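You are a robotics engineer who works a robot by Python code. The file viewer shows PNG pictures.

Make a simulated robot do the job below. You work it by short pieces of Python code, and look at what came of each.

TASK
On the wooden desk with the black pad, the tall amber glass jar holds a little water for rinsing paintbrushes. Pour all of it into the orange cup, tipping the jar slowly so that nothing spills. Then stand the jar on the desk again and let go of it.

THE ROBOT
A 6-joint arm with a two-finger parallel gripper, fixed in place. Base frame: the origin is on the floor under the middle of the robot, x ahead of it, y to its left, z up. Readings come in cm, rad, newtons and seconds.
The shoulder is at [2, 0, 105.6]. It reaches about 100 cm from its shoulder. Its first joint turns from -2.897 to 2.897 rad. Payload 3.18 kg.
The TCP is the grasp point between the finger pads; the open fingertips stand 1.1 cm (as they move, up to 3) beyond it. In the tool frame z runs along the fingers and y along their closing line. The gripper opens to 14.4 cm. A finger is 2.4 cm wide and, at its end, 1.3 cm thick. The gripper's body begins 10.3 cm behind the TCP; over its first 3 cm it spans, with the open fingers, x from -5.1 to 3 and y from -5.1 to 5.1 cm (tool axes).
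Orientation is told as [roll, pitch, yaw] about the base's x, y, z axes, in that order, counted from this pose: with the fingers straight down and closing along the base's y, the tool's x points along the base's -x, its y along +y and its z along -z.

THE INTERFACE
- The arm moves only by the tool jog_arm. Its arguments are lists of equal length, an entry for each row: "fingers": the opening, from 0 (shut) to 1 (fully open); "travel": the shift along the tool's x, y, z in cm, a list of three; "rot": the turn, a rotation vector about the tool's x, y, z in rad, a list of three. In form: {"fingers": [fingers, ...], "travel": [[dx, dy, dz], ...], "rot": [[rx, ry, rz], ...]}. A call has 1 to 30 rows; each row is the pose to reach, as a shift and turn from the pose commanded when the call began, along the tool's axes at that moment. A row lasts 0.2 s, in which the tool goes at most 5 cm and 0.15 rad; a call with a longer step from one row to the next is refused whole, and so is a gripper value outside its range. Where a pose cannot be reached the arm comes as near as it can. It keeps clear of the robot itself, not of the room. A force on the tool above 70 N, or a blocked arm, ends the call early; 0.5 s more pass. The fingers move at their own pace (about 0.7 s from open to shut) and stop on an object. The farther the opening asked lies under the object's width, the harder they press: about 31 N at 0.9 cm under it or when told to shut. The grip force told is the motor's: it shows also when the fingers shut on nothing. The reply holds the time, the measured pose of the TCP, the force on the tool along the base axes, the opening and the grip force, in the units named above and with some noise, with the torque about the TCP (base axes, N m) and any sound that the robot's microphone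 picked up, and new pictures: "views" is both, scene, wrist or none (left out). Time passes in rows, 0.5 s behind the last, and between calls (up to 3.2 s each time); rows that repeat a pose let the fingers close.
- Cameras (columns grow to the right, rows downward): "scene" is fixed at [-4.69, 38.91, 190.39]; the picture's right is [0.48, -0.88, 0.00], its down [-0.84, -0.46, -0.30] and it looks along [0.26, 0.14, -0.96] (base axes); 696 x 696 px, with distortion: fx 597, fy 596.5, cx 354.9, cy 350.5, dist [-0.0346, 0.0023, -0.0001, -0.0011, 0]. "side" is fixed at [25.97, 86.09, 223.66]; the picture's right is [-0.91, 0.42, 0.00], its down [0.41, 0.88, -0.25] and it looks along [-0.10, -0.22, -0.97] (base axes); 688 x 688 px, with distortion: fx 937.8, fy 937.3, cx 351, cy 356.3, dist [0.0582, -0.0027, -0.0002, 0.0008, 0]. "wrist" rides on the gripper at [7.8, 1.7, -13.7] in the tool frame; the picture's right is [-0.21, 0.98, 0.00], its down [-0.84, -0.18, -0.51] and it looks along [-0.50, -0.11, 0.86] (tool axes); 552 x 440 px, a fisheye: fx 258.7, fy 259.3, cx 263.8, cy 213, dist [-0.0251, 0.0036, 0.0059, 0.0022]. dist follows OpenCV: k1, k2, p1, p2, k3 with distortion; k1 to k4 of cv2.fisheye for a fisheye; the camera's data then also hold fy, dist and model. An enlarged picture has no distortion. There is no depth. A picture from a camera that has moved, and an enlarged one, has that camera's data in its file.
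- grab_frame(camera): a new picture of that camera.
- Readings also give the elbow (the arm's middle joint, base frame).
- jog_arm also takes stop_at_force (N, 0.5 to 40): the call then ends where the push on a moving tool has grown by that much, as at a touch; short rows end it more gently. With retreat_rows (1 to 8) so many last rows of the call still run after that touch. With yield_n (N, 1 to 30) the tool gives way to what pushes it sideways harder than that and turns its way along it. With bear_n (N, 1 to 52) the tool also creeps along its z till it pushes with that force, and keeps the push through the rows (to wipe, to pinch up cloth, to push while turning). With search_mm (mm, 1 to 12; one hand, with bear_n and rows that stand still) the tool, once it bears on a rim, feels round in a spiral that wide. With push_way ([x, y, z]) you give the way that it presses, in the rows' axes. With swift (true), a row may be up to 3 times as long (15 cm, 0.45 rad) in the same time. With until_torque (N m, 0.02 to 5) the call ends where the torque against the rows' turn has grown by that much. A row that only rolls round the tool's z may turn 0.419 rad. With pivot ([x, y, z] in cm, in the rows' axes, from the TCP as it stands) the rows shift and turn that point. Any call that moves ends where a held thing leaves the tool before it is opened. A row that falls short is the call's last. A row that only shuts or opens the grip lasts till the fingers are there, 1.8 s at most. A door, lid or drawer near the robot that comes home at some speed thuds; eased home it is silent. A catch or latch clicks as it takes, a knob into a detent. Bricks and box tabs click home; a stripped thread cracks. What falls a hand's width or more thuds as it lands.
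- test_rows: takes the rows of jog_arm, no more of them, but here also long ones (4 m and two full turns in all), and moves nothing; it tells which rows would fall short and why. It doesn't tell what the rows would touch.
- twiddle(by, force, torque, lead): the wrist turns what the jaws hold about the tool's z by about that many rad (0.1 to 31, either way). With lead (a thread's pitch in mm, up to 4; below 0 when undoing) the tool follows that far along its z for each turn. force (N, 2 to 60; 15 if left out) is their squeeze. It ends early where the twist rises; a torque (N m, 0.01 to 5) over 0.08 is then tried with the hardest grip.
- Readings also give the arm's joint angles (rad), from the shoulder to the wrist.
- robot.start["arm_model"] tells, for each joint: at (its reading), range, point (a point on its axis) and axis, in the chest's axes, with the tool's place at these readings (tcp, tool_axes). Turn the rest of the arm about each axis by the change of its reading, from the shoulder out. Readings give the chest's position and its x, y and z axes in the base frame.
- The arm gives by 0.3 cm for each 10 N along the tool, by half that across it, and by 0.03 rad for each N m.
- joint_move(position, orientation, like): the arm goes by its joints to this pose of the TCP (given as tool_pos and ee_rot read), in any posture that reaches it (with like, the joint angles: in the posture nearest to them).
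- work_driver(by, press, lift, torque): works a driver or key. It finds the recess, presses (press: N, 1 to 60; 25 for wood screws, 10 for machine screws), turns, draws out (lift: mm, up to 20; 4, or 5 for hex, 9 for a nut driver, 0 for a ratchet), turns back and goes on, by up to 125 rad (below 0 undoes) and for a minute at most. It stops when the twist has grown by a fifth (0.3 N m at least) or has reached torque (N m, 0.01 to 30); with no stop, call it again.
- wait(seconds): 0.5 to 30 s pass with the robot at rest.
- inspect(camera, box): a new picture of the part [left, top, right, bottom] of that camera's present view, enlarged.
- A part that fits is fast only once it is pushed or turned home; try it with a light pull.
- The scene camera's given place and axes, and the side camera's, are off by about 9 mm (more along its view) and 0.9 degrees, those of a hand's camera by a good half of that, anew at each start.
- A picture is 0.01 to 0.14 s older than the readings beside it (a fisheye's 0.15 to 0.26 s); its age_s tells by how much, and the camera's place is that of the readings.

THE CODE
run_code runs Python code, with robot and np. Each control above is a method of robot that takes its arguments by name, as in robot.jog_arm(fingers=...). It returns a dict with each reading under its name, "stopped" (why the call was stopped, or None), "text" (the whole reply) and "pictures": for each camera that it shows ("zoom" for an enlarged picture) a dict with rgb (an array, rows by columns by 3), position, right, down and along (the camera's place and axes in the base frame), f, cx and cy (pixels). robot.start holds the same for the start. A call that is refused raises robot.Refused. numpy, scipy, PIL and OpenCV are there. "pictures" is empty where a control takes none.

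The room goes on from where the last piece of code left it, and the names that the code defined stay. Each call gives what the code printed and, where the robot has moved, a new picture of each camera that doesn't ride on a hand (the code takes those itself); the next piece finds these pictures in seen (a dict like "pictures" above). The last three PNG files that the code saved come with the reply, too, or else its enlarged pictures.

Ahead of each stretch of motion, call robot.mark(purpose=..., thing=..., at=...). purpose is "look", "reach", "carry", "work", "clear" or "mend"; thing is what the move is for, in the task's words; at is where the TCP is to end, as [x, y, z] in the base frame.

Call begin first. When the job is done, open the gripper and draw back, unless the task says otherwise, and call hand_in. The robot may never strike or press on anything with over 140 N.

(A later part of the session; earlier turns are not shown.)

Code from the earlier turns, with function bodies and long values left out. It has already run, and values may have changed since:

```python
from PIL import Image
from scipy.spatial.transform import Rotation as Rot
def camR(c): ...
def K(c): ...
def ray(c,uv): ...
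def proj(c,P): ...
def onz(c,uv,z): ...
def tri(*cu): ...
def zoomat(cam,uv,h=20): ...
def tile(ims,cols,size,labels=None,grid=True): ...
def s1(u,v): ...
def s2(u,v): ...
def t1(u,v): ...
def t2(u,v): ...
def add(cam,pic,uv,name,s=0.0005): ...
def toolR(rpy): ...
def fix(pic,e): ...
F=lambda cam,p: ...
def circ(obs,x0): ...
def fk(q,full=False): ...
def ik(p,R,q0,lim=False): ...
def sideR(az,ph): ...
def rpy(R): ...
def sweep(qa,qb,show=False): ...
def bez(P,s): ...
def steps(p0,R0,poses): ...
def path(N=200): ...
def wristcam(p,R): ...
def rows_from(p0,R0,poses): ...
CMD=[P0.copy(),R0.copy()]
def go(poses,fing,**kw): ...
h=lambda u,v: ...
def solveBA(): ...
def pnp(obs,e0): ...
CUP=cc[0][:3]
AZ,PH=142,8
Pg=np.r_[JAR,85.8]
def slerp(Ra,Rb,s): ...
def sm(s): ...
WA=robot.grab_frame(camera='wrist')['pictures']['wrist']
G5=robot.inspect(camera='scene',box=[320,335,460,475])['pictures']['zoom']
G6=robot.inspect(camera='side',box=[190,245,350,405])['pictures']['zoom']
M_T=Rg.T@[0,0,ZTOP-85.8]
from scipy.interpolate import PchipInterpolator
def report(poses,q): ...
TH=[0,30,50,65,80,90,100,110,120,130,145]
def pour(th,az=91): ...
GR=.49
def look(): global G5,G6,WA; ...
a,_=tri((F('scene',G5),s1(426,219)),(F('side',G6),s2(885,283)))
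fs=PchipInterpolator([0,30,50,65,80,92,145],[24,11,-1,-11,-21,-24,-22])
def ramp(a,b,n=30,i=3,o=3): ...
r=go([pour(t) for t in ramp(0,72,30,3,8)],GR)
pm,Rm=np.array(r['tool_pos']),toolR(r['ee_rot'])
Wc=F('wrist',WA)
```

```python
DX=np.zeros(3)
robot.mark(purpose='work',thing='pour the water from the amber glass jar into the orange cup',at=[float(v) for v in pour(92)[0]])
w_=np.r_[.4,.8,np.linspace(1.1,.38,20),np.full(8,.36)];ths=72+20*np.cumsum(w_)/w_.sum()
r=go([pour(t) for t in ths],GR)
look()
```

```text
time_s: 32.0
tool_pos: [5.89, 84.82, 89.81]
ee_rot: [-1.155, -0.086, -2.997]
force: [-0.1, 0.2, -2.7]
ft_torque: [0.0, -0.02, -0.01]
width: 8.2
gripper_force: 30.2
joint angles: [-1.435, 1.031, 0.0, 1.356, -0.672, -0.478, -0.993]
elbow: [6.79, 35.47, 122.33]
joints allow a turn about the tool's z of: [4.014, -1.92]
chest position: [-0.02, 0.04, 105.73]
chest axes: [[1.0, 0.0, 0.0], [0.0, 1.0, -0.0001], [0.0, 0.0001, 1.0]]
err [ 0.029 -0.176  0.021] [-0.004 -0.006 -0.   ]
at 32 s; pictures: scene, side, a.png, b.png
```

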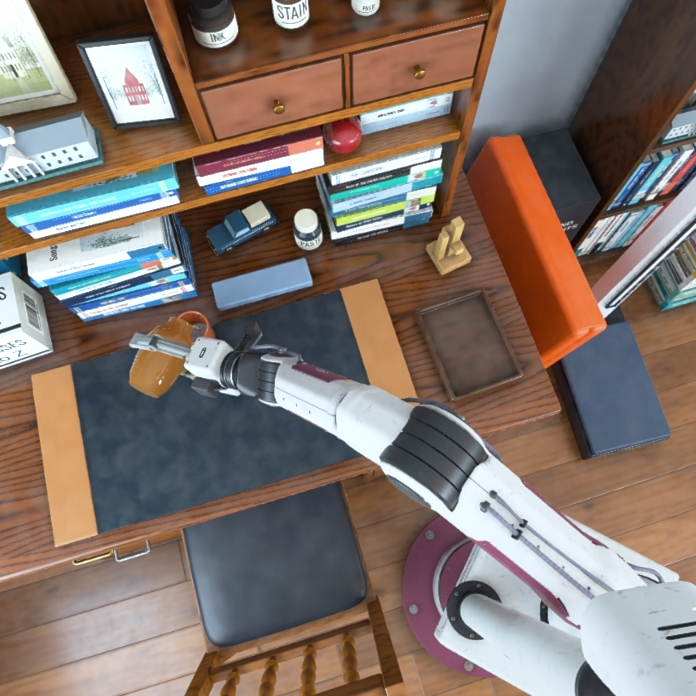

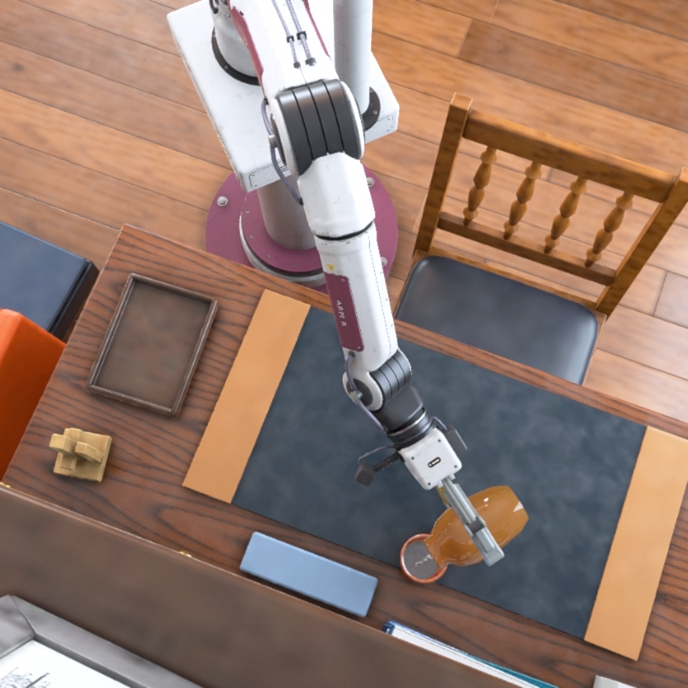

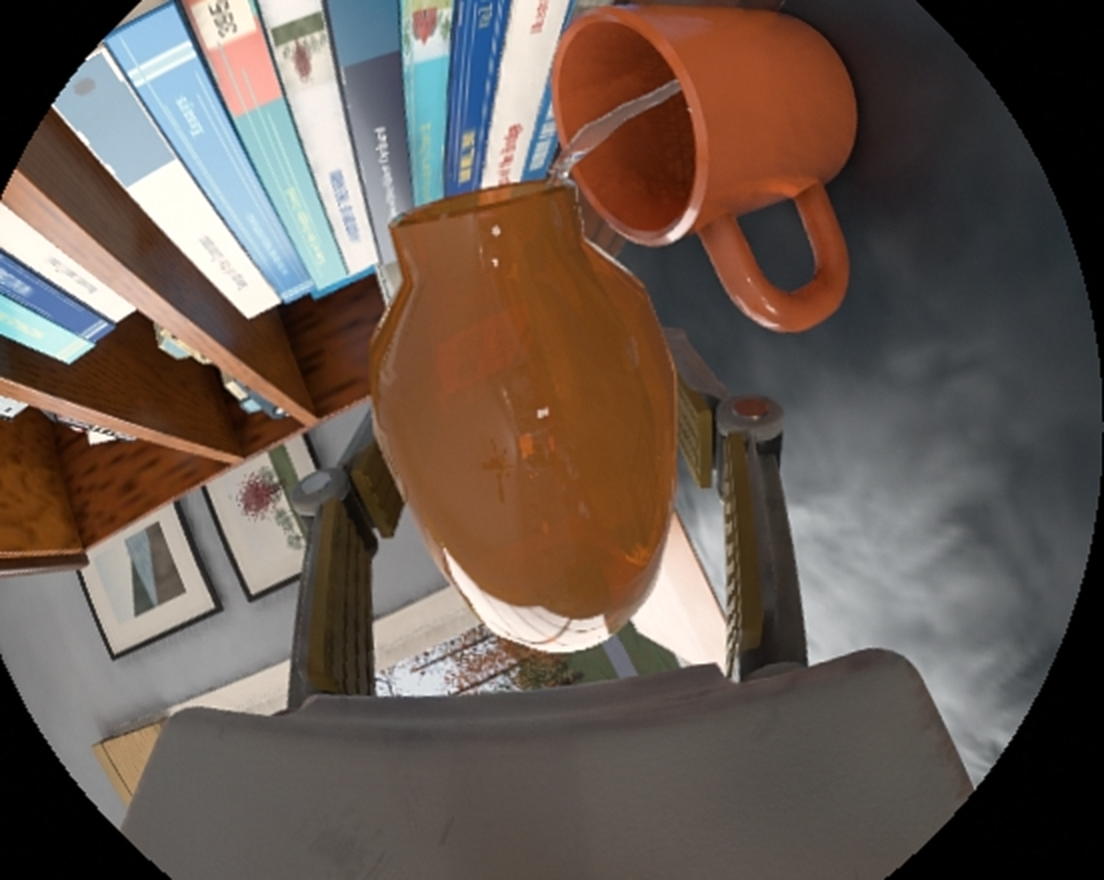

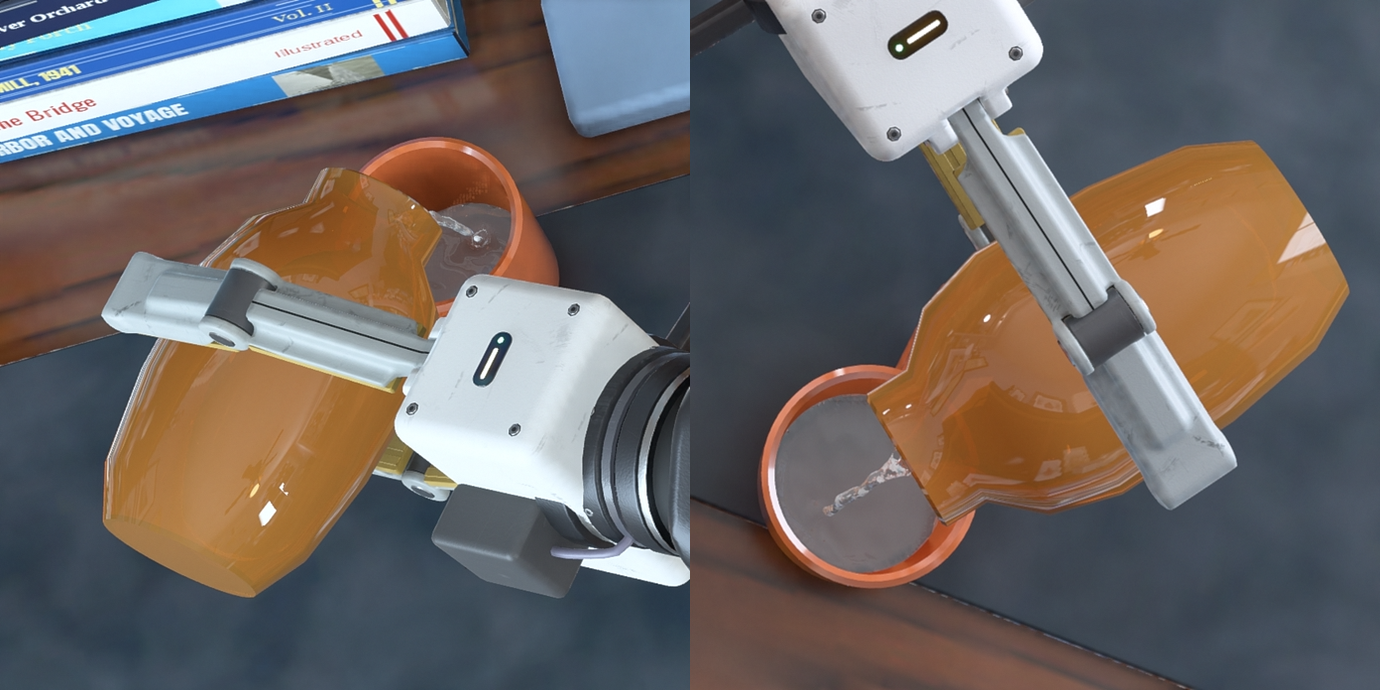

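```python
robot.mark(purpose='work',thing='pour the water from the amber glass jar into the orange cup',at=[float(v) for v in pour(105)[0]])
w_=np.r_[np.full(14,.34),np.linspace(.36,.7,16)];ths=92+13*np.cumsum(w_)/w_.sum()
r=go([pour(t) for t in ths],GR)
look()
```

```text
time_s: 38.7
tool_pos: [6.95, 85.04, 90.65]
ee_rot: [-1.193, -0.311, -2.992]
force: [0.0, 0.1, -3.0]
ft_torque: [0.01, 0.0, -0.02]
width: 8.2
gripper_force: 30.2
joint angles: [-1.386, 1.054, 0.0, 1.326, -0.846, -0.583, -0.653]
elbow: [8.87, 35.68, 121.52]
joints allow a turn about the tool's z of: [3.665, -2.269]
chest position: [-0.02, 0.03, 105.73]
chest axes: [[1.0, 0.0, 0.0], [0.0, 1.0, -0.0001], [0.0, 0.0001, 1.0]]
err [0.196 0.028 0.132] [ 0.003 -0.005 -0.003]
at 39 s; pictures: scene, side, a.png, b.png
```

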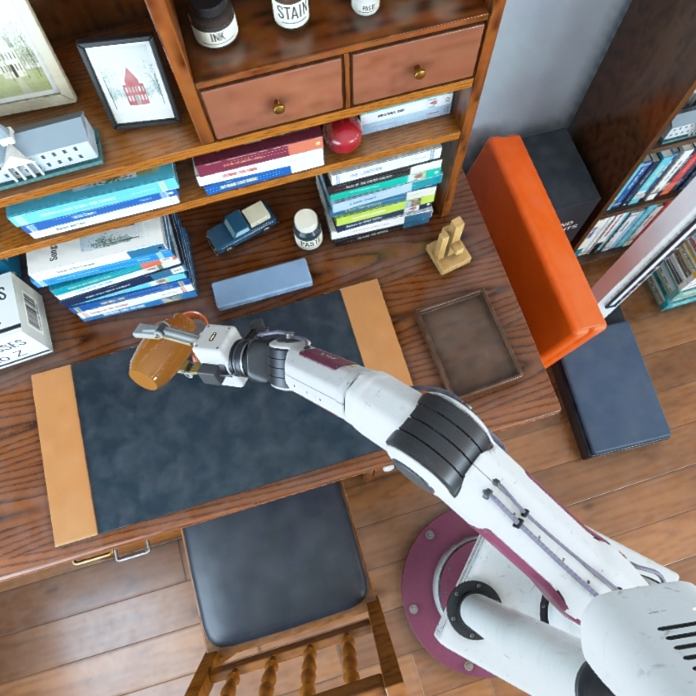

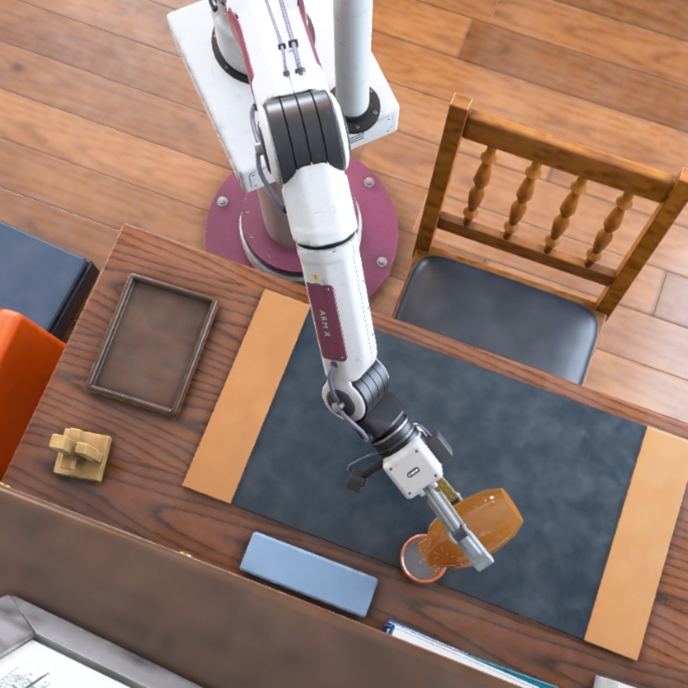

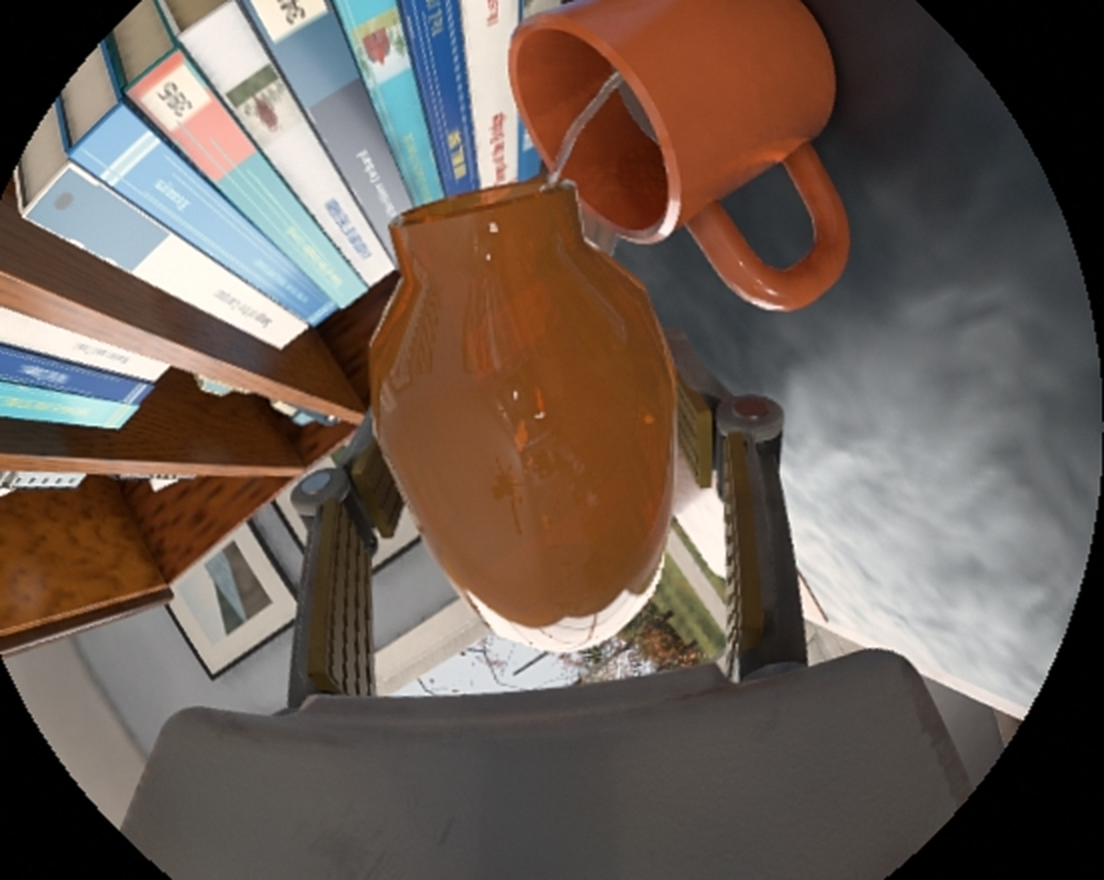

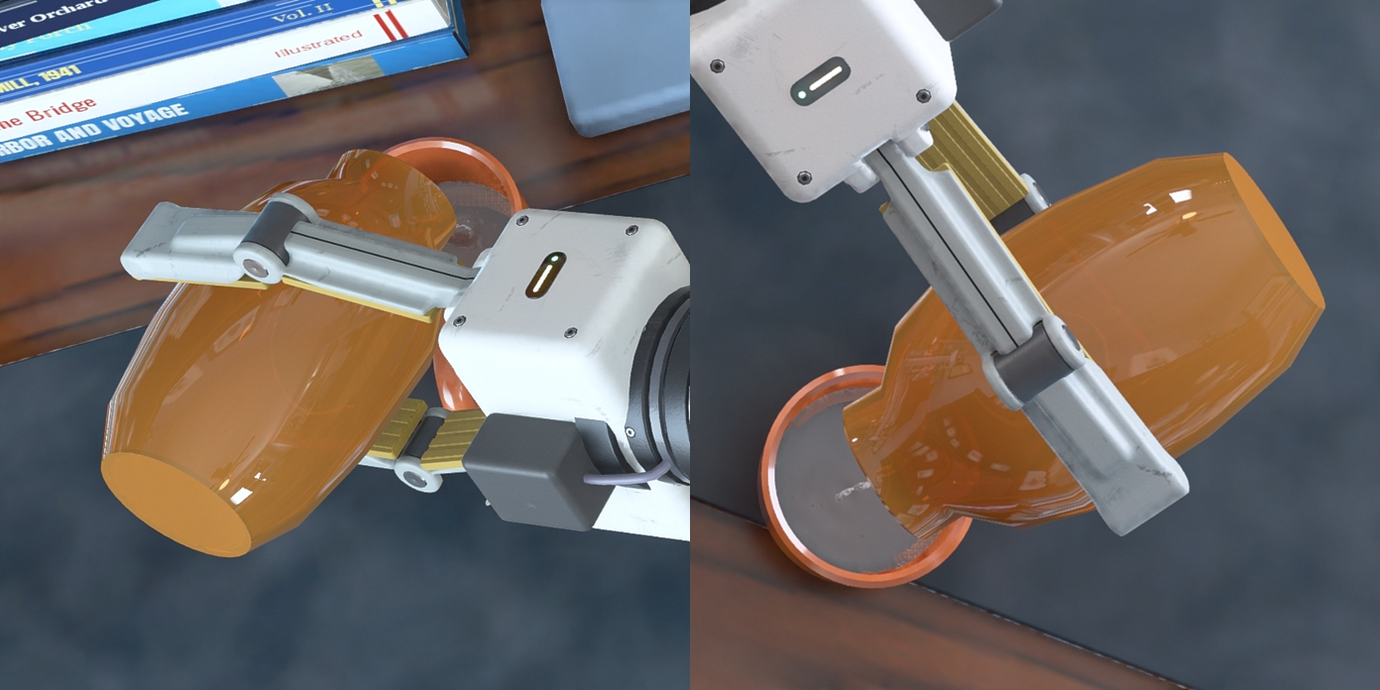

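```python
robot.mark(purpose='work',thing='pour the water from the amber glass jar into the orange cup',at=[float(v) for v in pour(140)[0]])
w_=np.r_[np.linspace(.6,1.6,16),np.full(9,1.6),1.4,1.1,.8,.5,.25];ths=105+35*np.cumsum(w_)/w_.sum()
r=go([pour(t) for t in ths],GR)
look()
Z=robot.inspect(camera='wrist',box=[170,10,370,210])['pictures']['zoom'];Image.fromarray(Z['rgb']).resize((900,900),Image.LANCZOS).save('c.png')
```

```text
time_s: 45.4
tool_pos: [10.2, 85.2, 92.5]
ee_rot: [-1.345, -0.91, -2.912]
force: [-0.4, -0.4, -1.7]
ft_torque: [0.03, 0.0, 0.0]
width: 8.2
gripper_force: 29.7
joint angles: [-1.272, 1.161, 0.0, 1.215, -0.963, -0.902, -0.037]
elbow: [13.02, 35.95, 117.92]
joints allow a turn about the tool's z of: [2.967, -2.967]
chest position: [-0.02, 0.04, 105.73]
chest axes: [[1.0, 0.0, 0.0], [0.0, 1.0, -0.0001], [0.0, 0.0001, 1.0]]
err [0.058 0.129 0.074] [ 0.002 -0.005 -0.001]
at 45 s; pictures: scene, side, a.png, b.png, c.png
```

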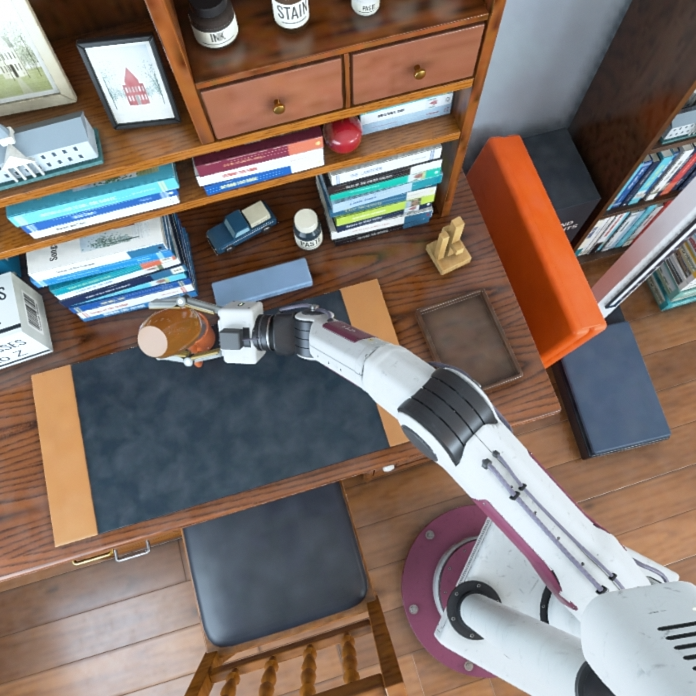

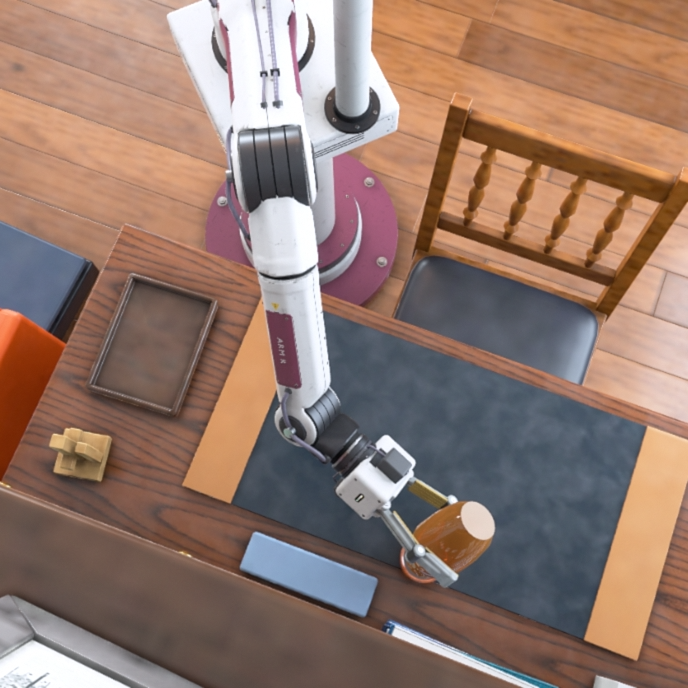

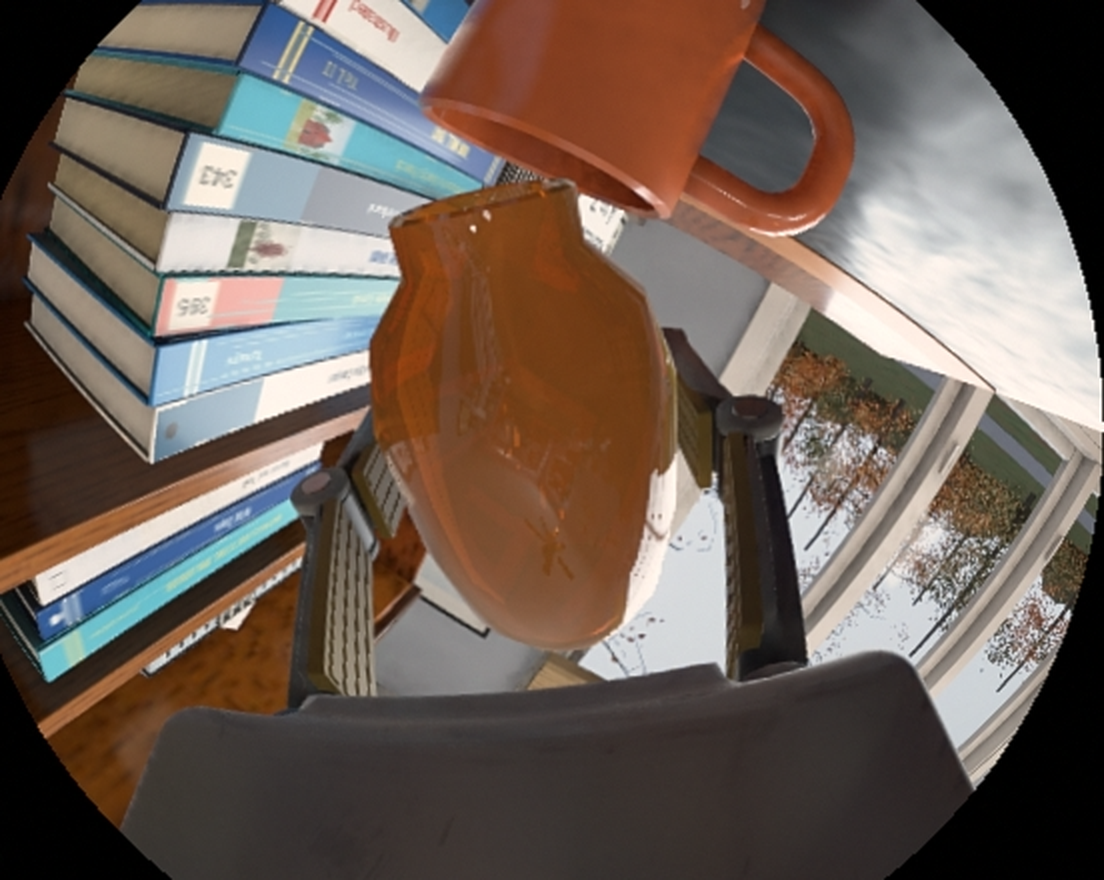

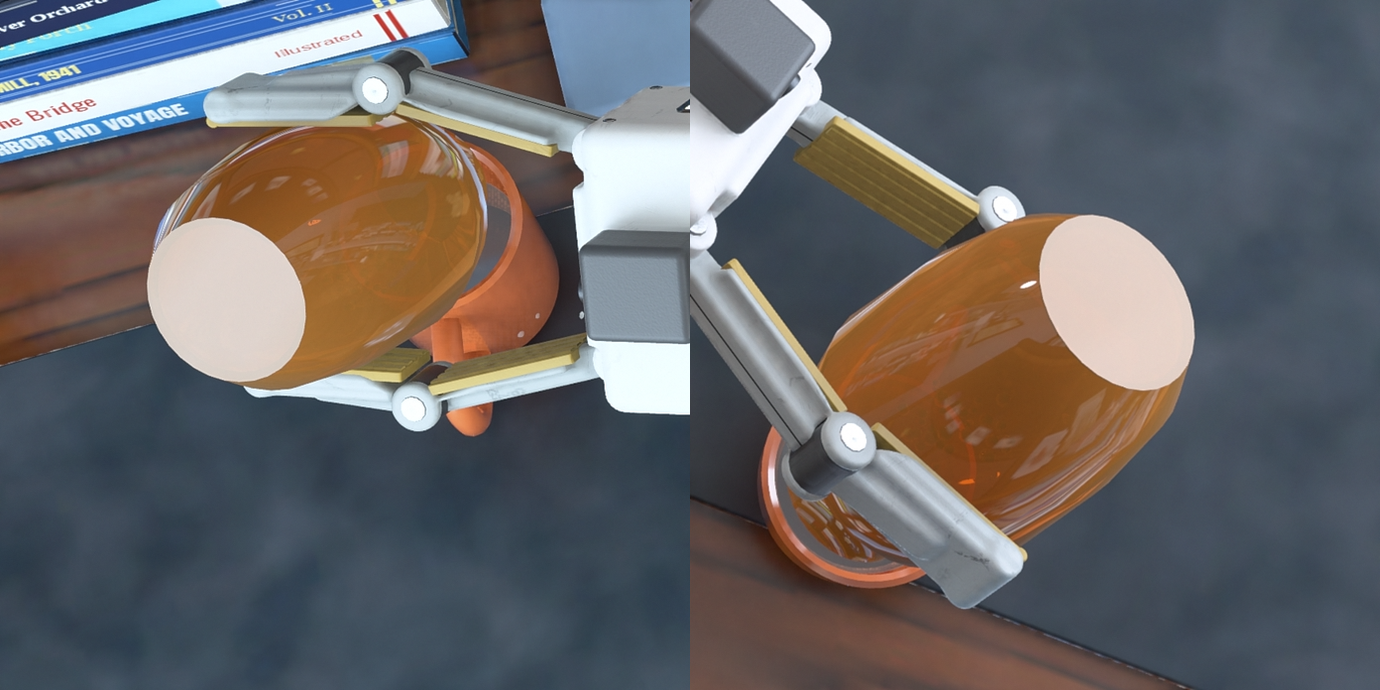

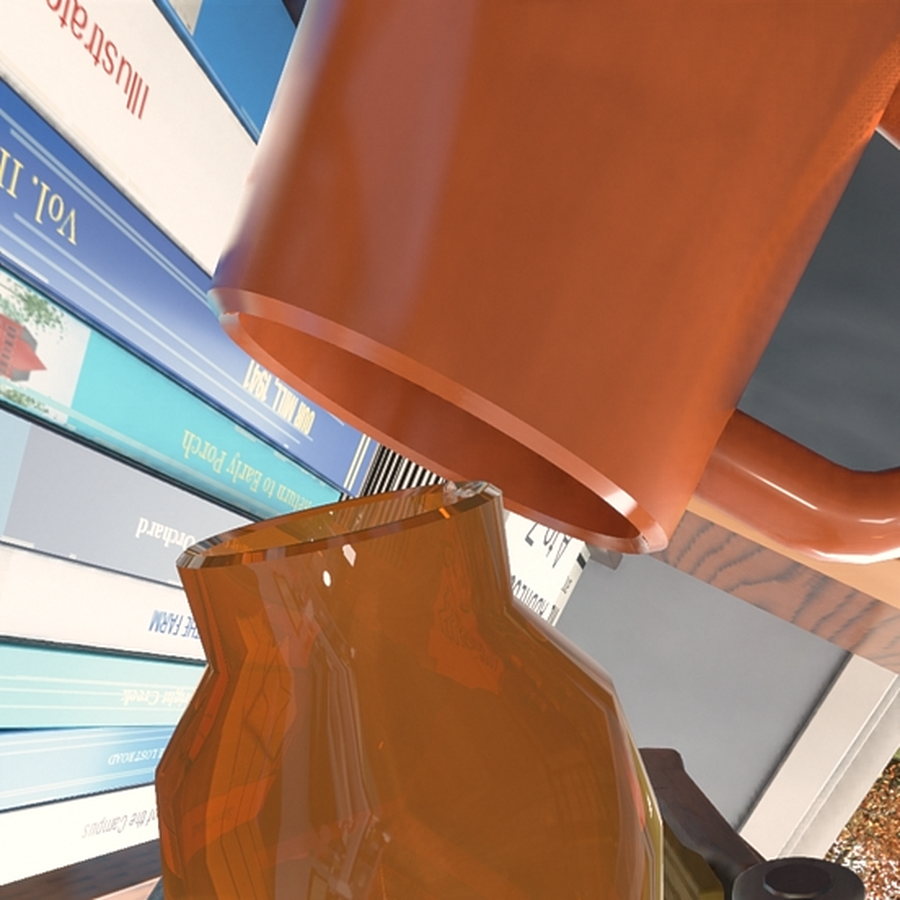

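```python
Za=robot.inspect(camera='scene',box=[185,325,235,375])['pictures']['zoom']
rr=robot.wait(seconds=2);print(rr['text'])
Zb=robot.inspect(camera='scene',box=[185,325,235,375])['pictures']['zoom']
tile([Za['rgb'],Zb['rgb']],2,690).save('a.png')
Z=robot.inspect(camera='wrist',box=[220,40,330,150])['pictures']['zoom'];Z2=robot.inspect(camera='wrist',box=[300,0,440,120])['pictures']['zoom']
tile([Z['rgb'],Z2['rgb']],2,690).save('b.png')
```

```text
time_s: 47.4
tool_pos: [10.21, 85.19, 92.53]
ee_rot: [-1.345, -0.91, -2.912]
force: [0.2, -0.3, -2.6]
mean force: [0.03, -0.05, -2.23]
ft_torque: [0.01, 0.0, -0.03]
width: 8.2
gripper_force: 30.5
joint angles: [-1.272, 1.161, 0.0, 1.216, -0.963, -0.902, -0.037]
elbow: [13.02, 35.95, 117.92]
chest position: [-0.02, 0.04, 105.73]
chest axes: [[1.0, 0.0, 0.0], [0.0, 1.0, -0.0001], [0.0, 0.0001, 1.0]]
at 47 s; pictures: scene, side, a.png, b.png
```

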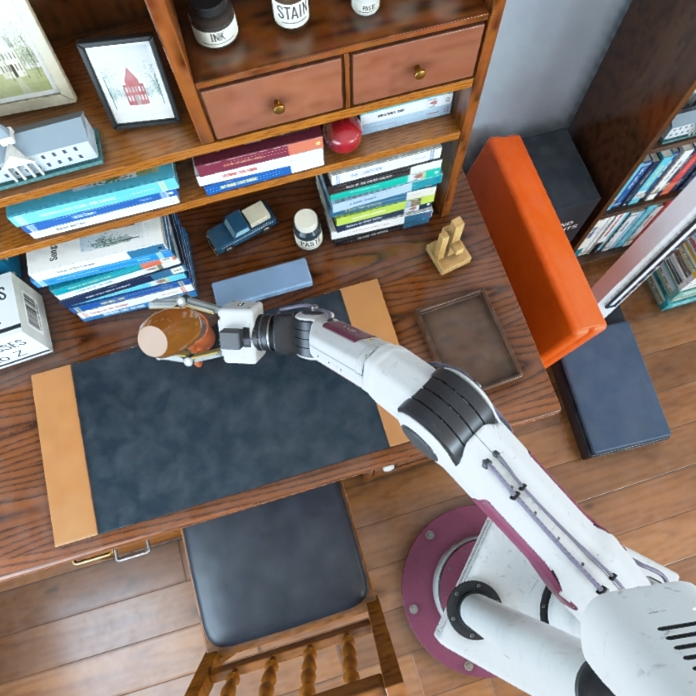

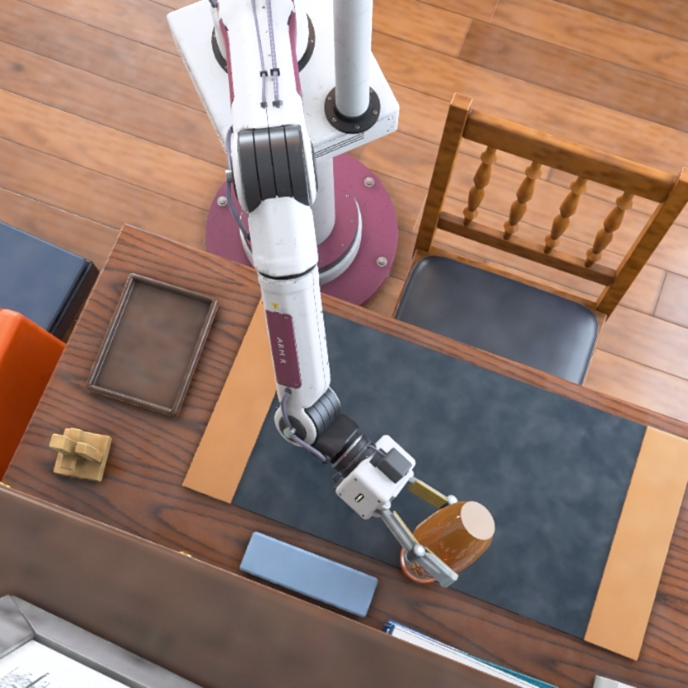

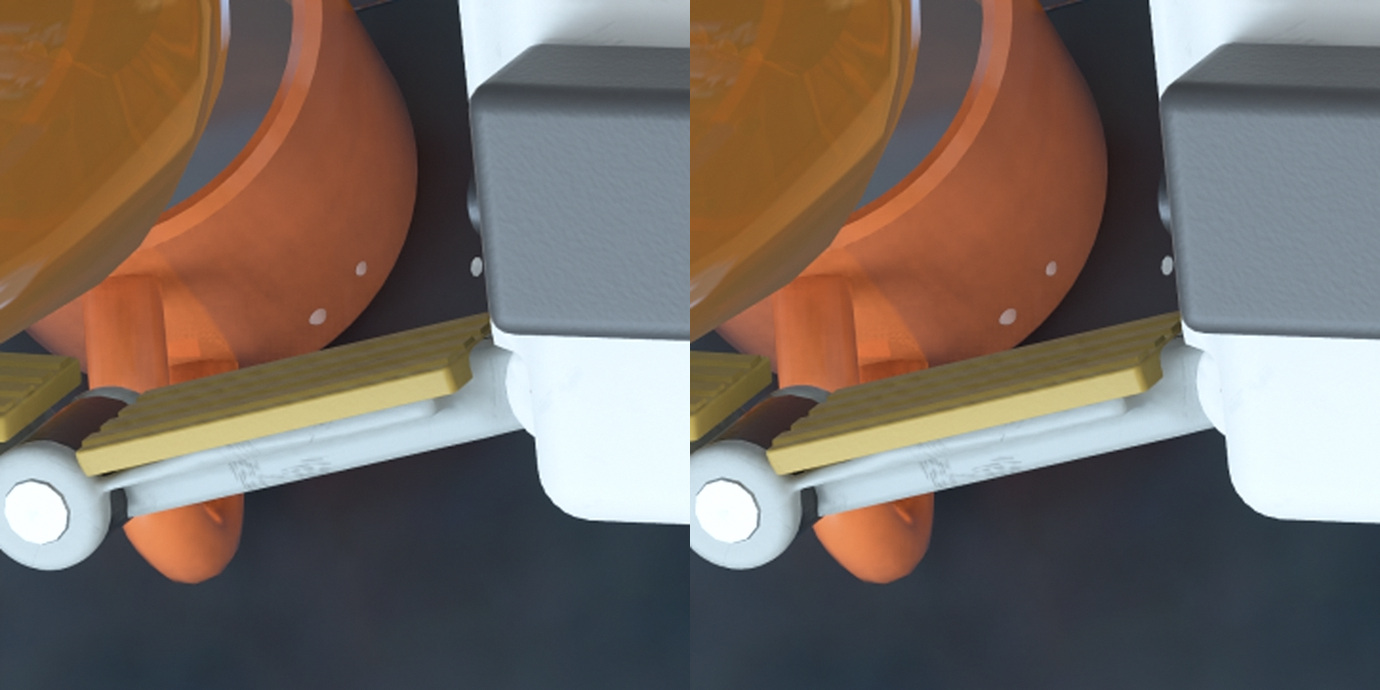

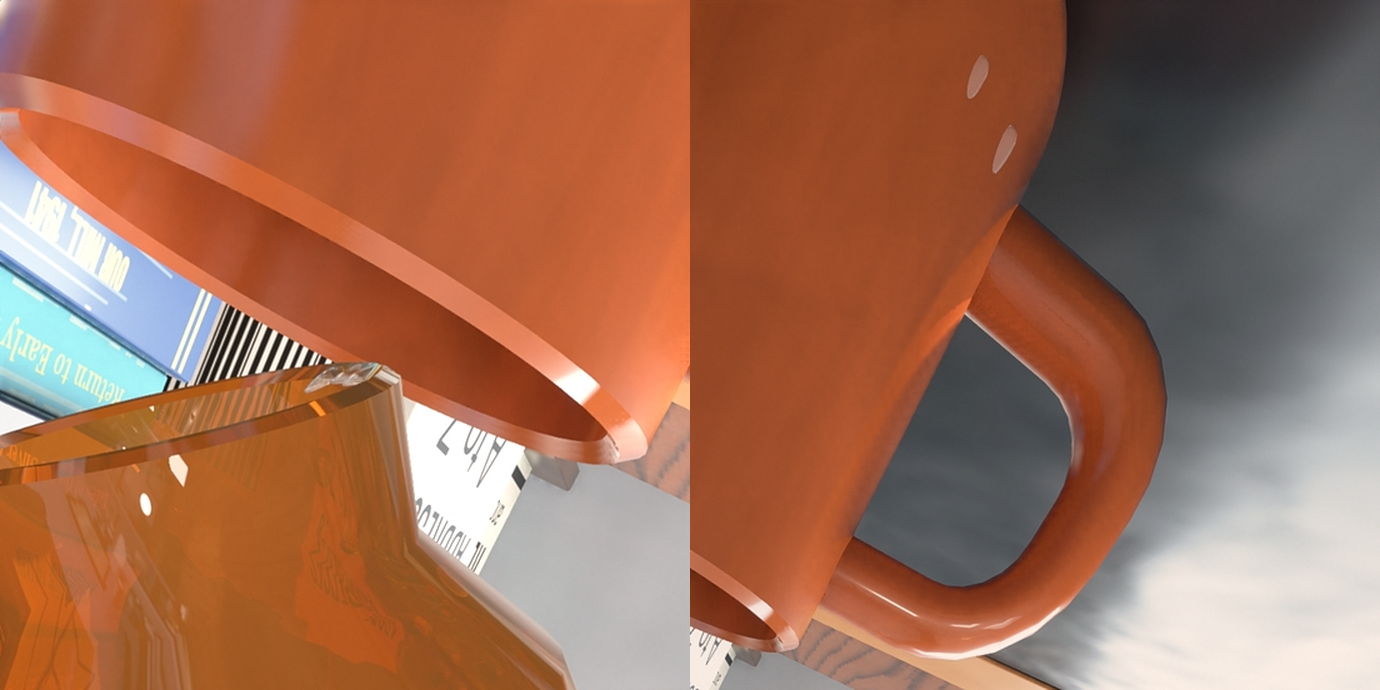

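```python
ths=np.r_[ramp(140,0,25,3,6),np.zeros(5)]
hh=np.array([np.cos(np.radians(91)),np.sin(np.radians(91)),0])
Pab=Pg+[0,0,1.2]
from scipy.interpolate import CubicSpline
kn=[0,5,9,14,21,26,30]
wp=np.array([CMD[0],pour(ths[4])[0]+[0,0,.8],pour(ths[8])[0]+[.6,-.5,3.3],[7.3,77.5,94.6],[13.2,59,92.6],[16.4,49.8,88.9],Pab])
sp=[PchipInterpolator([-1]+kn+[31],np.r_[wp[0,k],wp[:,k],wp[-1,k]]) for k in range(3)]
sg0=float(fs(140))
poses4=[(np.array([float(s(i)) for s in sp]),Rot.from_rotvec(hh*np.radians(ths[i-1])).as_matrix()@sideR(91+sg0+(AZ-91-sg0)*sm((i-3)/26),PH)) for i in range(1,31)]
print(steps(*CMD,poses4).T.round(2))
report(poses4,np.array(r['joint angles']))
print([((p+R@M_T)-CUP).round(1).tolist() for p,R in poses4[:11]])
t_,r_=rows_from(*CMD,poses4);print(robot.test_rows(fingers=[GR]*len(t_),travel=t_,rot=r_)['text'])
```

```text
[[0.19 0.47 0.62 0.63 0.51 0.48 0.56 0.53 0.41 0.69 1.26 1.65 1.85 1.87 2.14 2.65 2.99 3.15 3.13 2.93 2.55 2.42 2.5  2.34 1.93 1.29 0.9  0.83 0.6
  0.24]
 [0.03 0.06 0.09 0.12 0.12 0.12 0.12 0.13 0.13 0.13 0.13 0.14 0.14 0.14 0.14 0.14 0.14 0.14 0.14 0.12 0.11 0.09 0.08 0.06 0.05 0.03 0.03 0.02 0.01
  0.  ]]
tilt 138 [10.  85.1 92.4] [-1.28  1.16  0.    1.22 -0.96 -0.89 -0.06] cup: jar 1.7 fing 3.9 body 8.3 | minz jar 85.9 body 83.5 vmax 73.2
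tilt 135 [ 9.5 85.1 92.3] [-1.29  1.14  0.    1.24 -0.96 -0.86 -0.11] cup: jar 1.8 fing 3.7 body 8.3 | minz jar 86.0 body 84.0 vmax 72.8
tilt 130 [ 8.9 85.1 92.1] [-1.3   1.12  0.    1.26 -0.95 -0.82 -0.2 ] cup: jar 1.8 fing 3.5 body 8.4 | minz jar 86.2 body 84.7 vmax 72.2
tilt 123 [ 8.3 85.  92. ] [-1.33  1.1   0.    1.29 -0.92 -0.76 -0.33] cup: jar 1.8 fing 3.2 body 8.5 | minz jar 86.5 body 85.8 vmax 71.8
tilt 116 [ 7.8 85.  92. ] [-1.35  1.07  0.    1.32 -0.86 -0.71 -0.49] cup: jar 2.0 fing 3.0 body 8.6 | minz jar 87.0 body 86.9 vmax 71.6
tilt 109 [ 7.3 85.  92.1] [-1.37  1.06  0.    1.35 -0.77 -0.68 -0.67] cup: jar 2.3 fing 2.9 body 8.8 | minz jar 87.4 body 88.1 vmax 71.4
tilt 102 [ 6.8 84.9 92.3] [-1.4   1.04  0.    1.39 -0.65 -0.67 -0.88] cup: jar 2.8 fing 2.9 body 9.0 | minz jar 87.9 body 89.4 vmax 71.1
tilt 96 [ 6.5 84.7 92.7] [-1.42  1.03  0.    1.42 -0.54 -0.69 -1.09] cup: jar 3.4 fing 3.0 body 9.2 | minz jar 88.3 body 89.9 vmax 70.8
tilt 89 [ 6.3 84.5 93. ] [-1.43  1.02  0.    1.45 -0.45 -0.72 -1.28] cup: jar 4.0 fing 3.1 body 9.5 | minz jar 88.7 body 90.2 vmax 70.5
tilt 82 [ 6.4 83.9 93.3] [-1.44  1.02  0.    1.49 -0.38 -0.79 -1.46] cup: jar 4.5 fing 3.1 body 9.9 | minz jar 88.7 body 89.6 vmax 70.1
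tilt 75 [ 6.5 82.7 93.8] [-1.43  1.01  0.    1.55 -0.34 -0.88 -1.63] cup: jar 5.0 fing 3.4 body 10.9 | minz jar 88.6 body 89.0 vmax 69.3
tilt 68 [ 6.7 81.1 94.2] [-1.42  1.    0.    1.61 -0.34 -0.98 -1.77] cup: jar 5.7 fing 4.0 body 12.1 | minz jar 88.4 body 88.5 vmax 68.2
tilt 61 [ 7.  79.3 94.5] [-1.4   1.    0.    1.67 -0.37 -1.09 -1.9 ] cup: jar 6.0 fing 4.5 body 12.9 | minz jar 88.1 body 88.0 vmax 67.0
tilt 55 [ 7.3 77.5 94.6] [-1.37  1.    0.    1.72 -0.42 -1.18 -2.03] cup: jar 6.3 fing 5.0 body 13.9 | minz jar 87.7 body 87.5 vmax 65.7
tilt 48 [ 7.8 75.4 94.5] [-1.33  1.    0.    1.77 -0.5  -1.28 -2.15] cup: jar 6.5 fing 5.7 body 15.4 | minz jar 87.2 body 86.8 vmax 64.4
tilt 41 [ 8.5 72.9 94.4] [-1.28  1.    0.    1.82 -0.6  -1.36 -2.27] cup: jar 7.2 fing 7.1 body 17.5 | minz jar 86.7 body 86.3 vmax 63.5
tilt 34 [ 9.4 70.  94.1] [-1.21  1.    0.    1.86 -0.73 -1.42 -2.39] cup: jar 8.7 fing 9.0 body 20.2 | minz jar 86.2 body 86.1 vmax 62.3
tilt 27 [10.4 67.1 93.8] [-1.14  0.99  0.    1.9  -0.87 -1.46 -2.51] cup: jar 10.8 fing 11.3 body 22.9 | minz jar 85.8 body 86.2 vmax 61.0
tilt 20 [11.4 64.1 93.4] [-1.07  0.98  0.    1.93 -1.01 -1.47 -2.62] cup: jar 13.4 fing 13.7 body 25.5 | minz jar 85.4 body 86.6 vmax 59.7
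tilt 15 [12.4 61.4 93. ] [-1.01  0.96  0.    1.94 -1.15 -1.46 -2.71] cup: jar 16.0 fing 16.1 body 28.0 | minz jar 85.1 body 87.0 vmax 58.3
tilt 10 [13.2 59.  92.6] [-0.95  0.95  0.    1.95 -1.27 -1.45 -2.77] cup: jar 18.3 fing 18.2 body 30.1 | minz jar 84.8 body 87.3 vmax 57.3
tilt 6 [14.  56.8 92. ] [-0.9   0.94  0.    1.94 -1.38 -1.44 -2.81] cup: jar 20.6 fing 20.1 body 32.0 | minz jar 84.4 body 87.3 vmax 56.4
tilt 3 [14.7 54.5 91.3] [-0.85  0.94  0.    1.94 -1.49 -1.44 -2.84] cup: jar 22.9 fing 22.1 body 33.9 | minz jar 83.7 body 87.1 vmax 55.6
tilt 1 [15.5 52.5 90.4] [-0.81  0.95  0.    1.93 -1.58 -1.44 -2.87] cup: jar 25.0 fing 24.0 body 35.7 | minz jar 83.0 body 86.6 vmax 54.8
tilt 0 [16.  50.8 89.6] [-0.78  0.97  0.    1.91 -1.65 -1.45 -2.88] cup: jar 26.6 fing 25.5 body 37.0 | minz jar 82.2 body 86.0 vmax 54.1
tilt 0 [16.4 49.8 88.9] [-0.76  0.99  0.    1.89 -1.7  -1.46 -2.88] cup: jar 27.6 fing 26.4 body 37.7 | minz jar 81.5 body 85.3 vmax 53.8
tilt 0 [16.6 49.2 88.3] [-0.75  1.01  0.    1.87 -1.74 -1.47 -2.88] cup: jar 28.2 fing 26.9 body 37.9 | minz jar 80.9 body 84.7 vmax 53.5
tilt 0 [16.8 48.7 87.7] [-0.74  1.02  0.    1.86 -1.76 -1.48 -2.88] cup: jar 28.7 fing 27.3 body 38.2 | minz jar 80.3 body 84.0 vmax 53.3
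tilt 0 [16.9 48.3 87.2] [-0.73  1.03  0.    1.85 -1.77 -1.48 -2.89] cup: jar 29.1 fing 27.7 body 38.5 | minz jar 79.8 body 83.6 vmax 53.2
tilt 0 [16.9 48.2 87. ] [-0.73  1.04  0.    1.85 -1.78 -1.48 -2.89] cup: jar 29.2 fing 27.8 body 38.6 | minz jar 79.6 body 83.4 vmax 53.1
[[0.8, 0.0, 2.2], [0.6, 0.0, 2.4], [0.4, 0.0, 2.7], [0.3, 0.0, 3.2], [0.1, 0.0, 3.8], [-0.0, -0.0, 4.7], [-0.3, -0.1, 5.7], [-0.5, -0.3, 6.8], [-0.7, -0.5, 7.9], [-0.7, -1.1, 9.0], [-0.7, -2.3, 10.2]]
every row is in reach
at 47 s; pictures: scene, side
```

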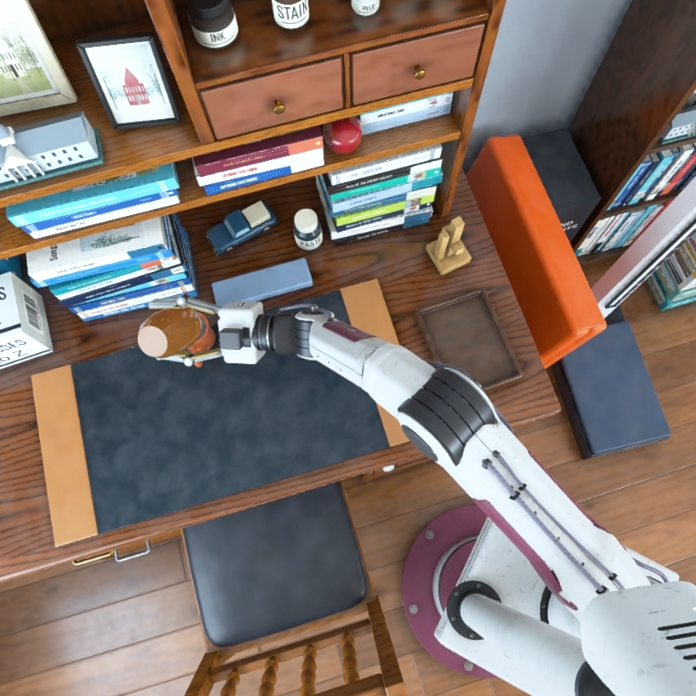

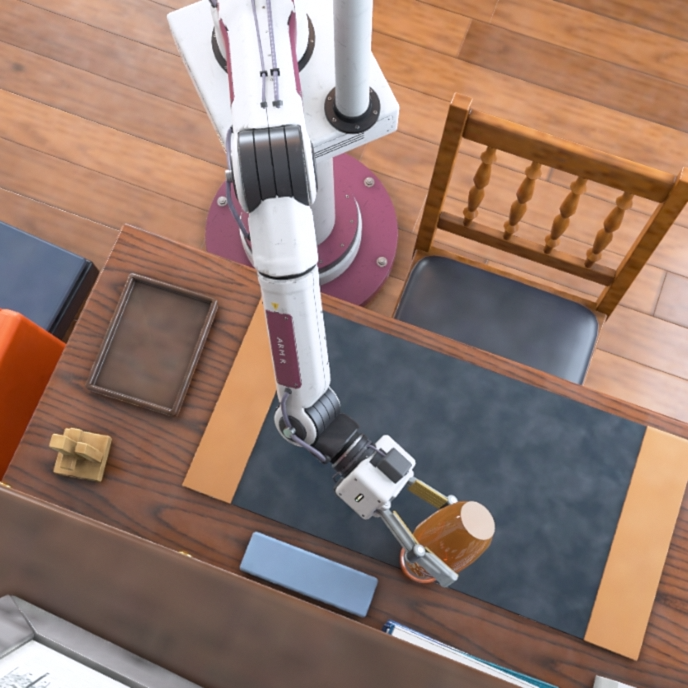

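```python
robot.mark(purpose='carry',thing='amber glass jar',at=[float(v) for v in Pg])
r=go(poses4,GR)
WA=robot.grab_frame(camera='wrist')['pictures']['wrist']
Image.fromarray(WA['rgb']).resize((1104,880),Image.LANCZOS).save('a.png')
A1=robot.inspect(camera='scene',box=[325,350,425,450])['pictures']['zoom'];A2=robot.inspect(camera='side',box=[245,290,345,390])['pictures']['zoom']
tile([A1['rgb'],A2['rgb']],2,690).save('b.png')
A3=robot.inspect(camera='scene',box=[150,290,240,380])['pictures']['zoom'];A4=robot.inspect(camera='side',box=[375,500,475,600])['pictures']['zoom']
tile([A3['rgb'],A4['rgb']],2,690).save('c.png')
```

```text
time_s: 53.8
tool_pos: [16.93, 48.02, 87.1]
ee_rot: [0.011, 1.434, -0.654]
force: [-0.1, -0.3, -1.2]
ft_torque: [-0.02, 0.04, -0.03]
width: 8.2
gripper_force: 30.2
joint angles: [-0.726, 1.038, 0.0, 1.852, -1.78, -1.485, -2.896]
elbow: [28.86, 23.84, 122.46]
joints allow a turn about the tool's z of: [5.76, 0.0]
chest position: [-0.02, 0.03, 105.73]
chest axes: [[1.0, 0.0, 0.0], [0.0, 1.0, 0.0], [0.0, 0.0, 1.0]]
err [ 0.02 -0.14  0.1 ] [ 0.003  0.001 -0.002]
at 54 s; pictures: scene, side, a.png, b.png, c.png
```

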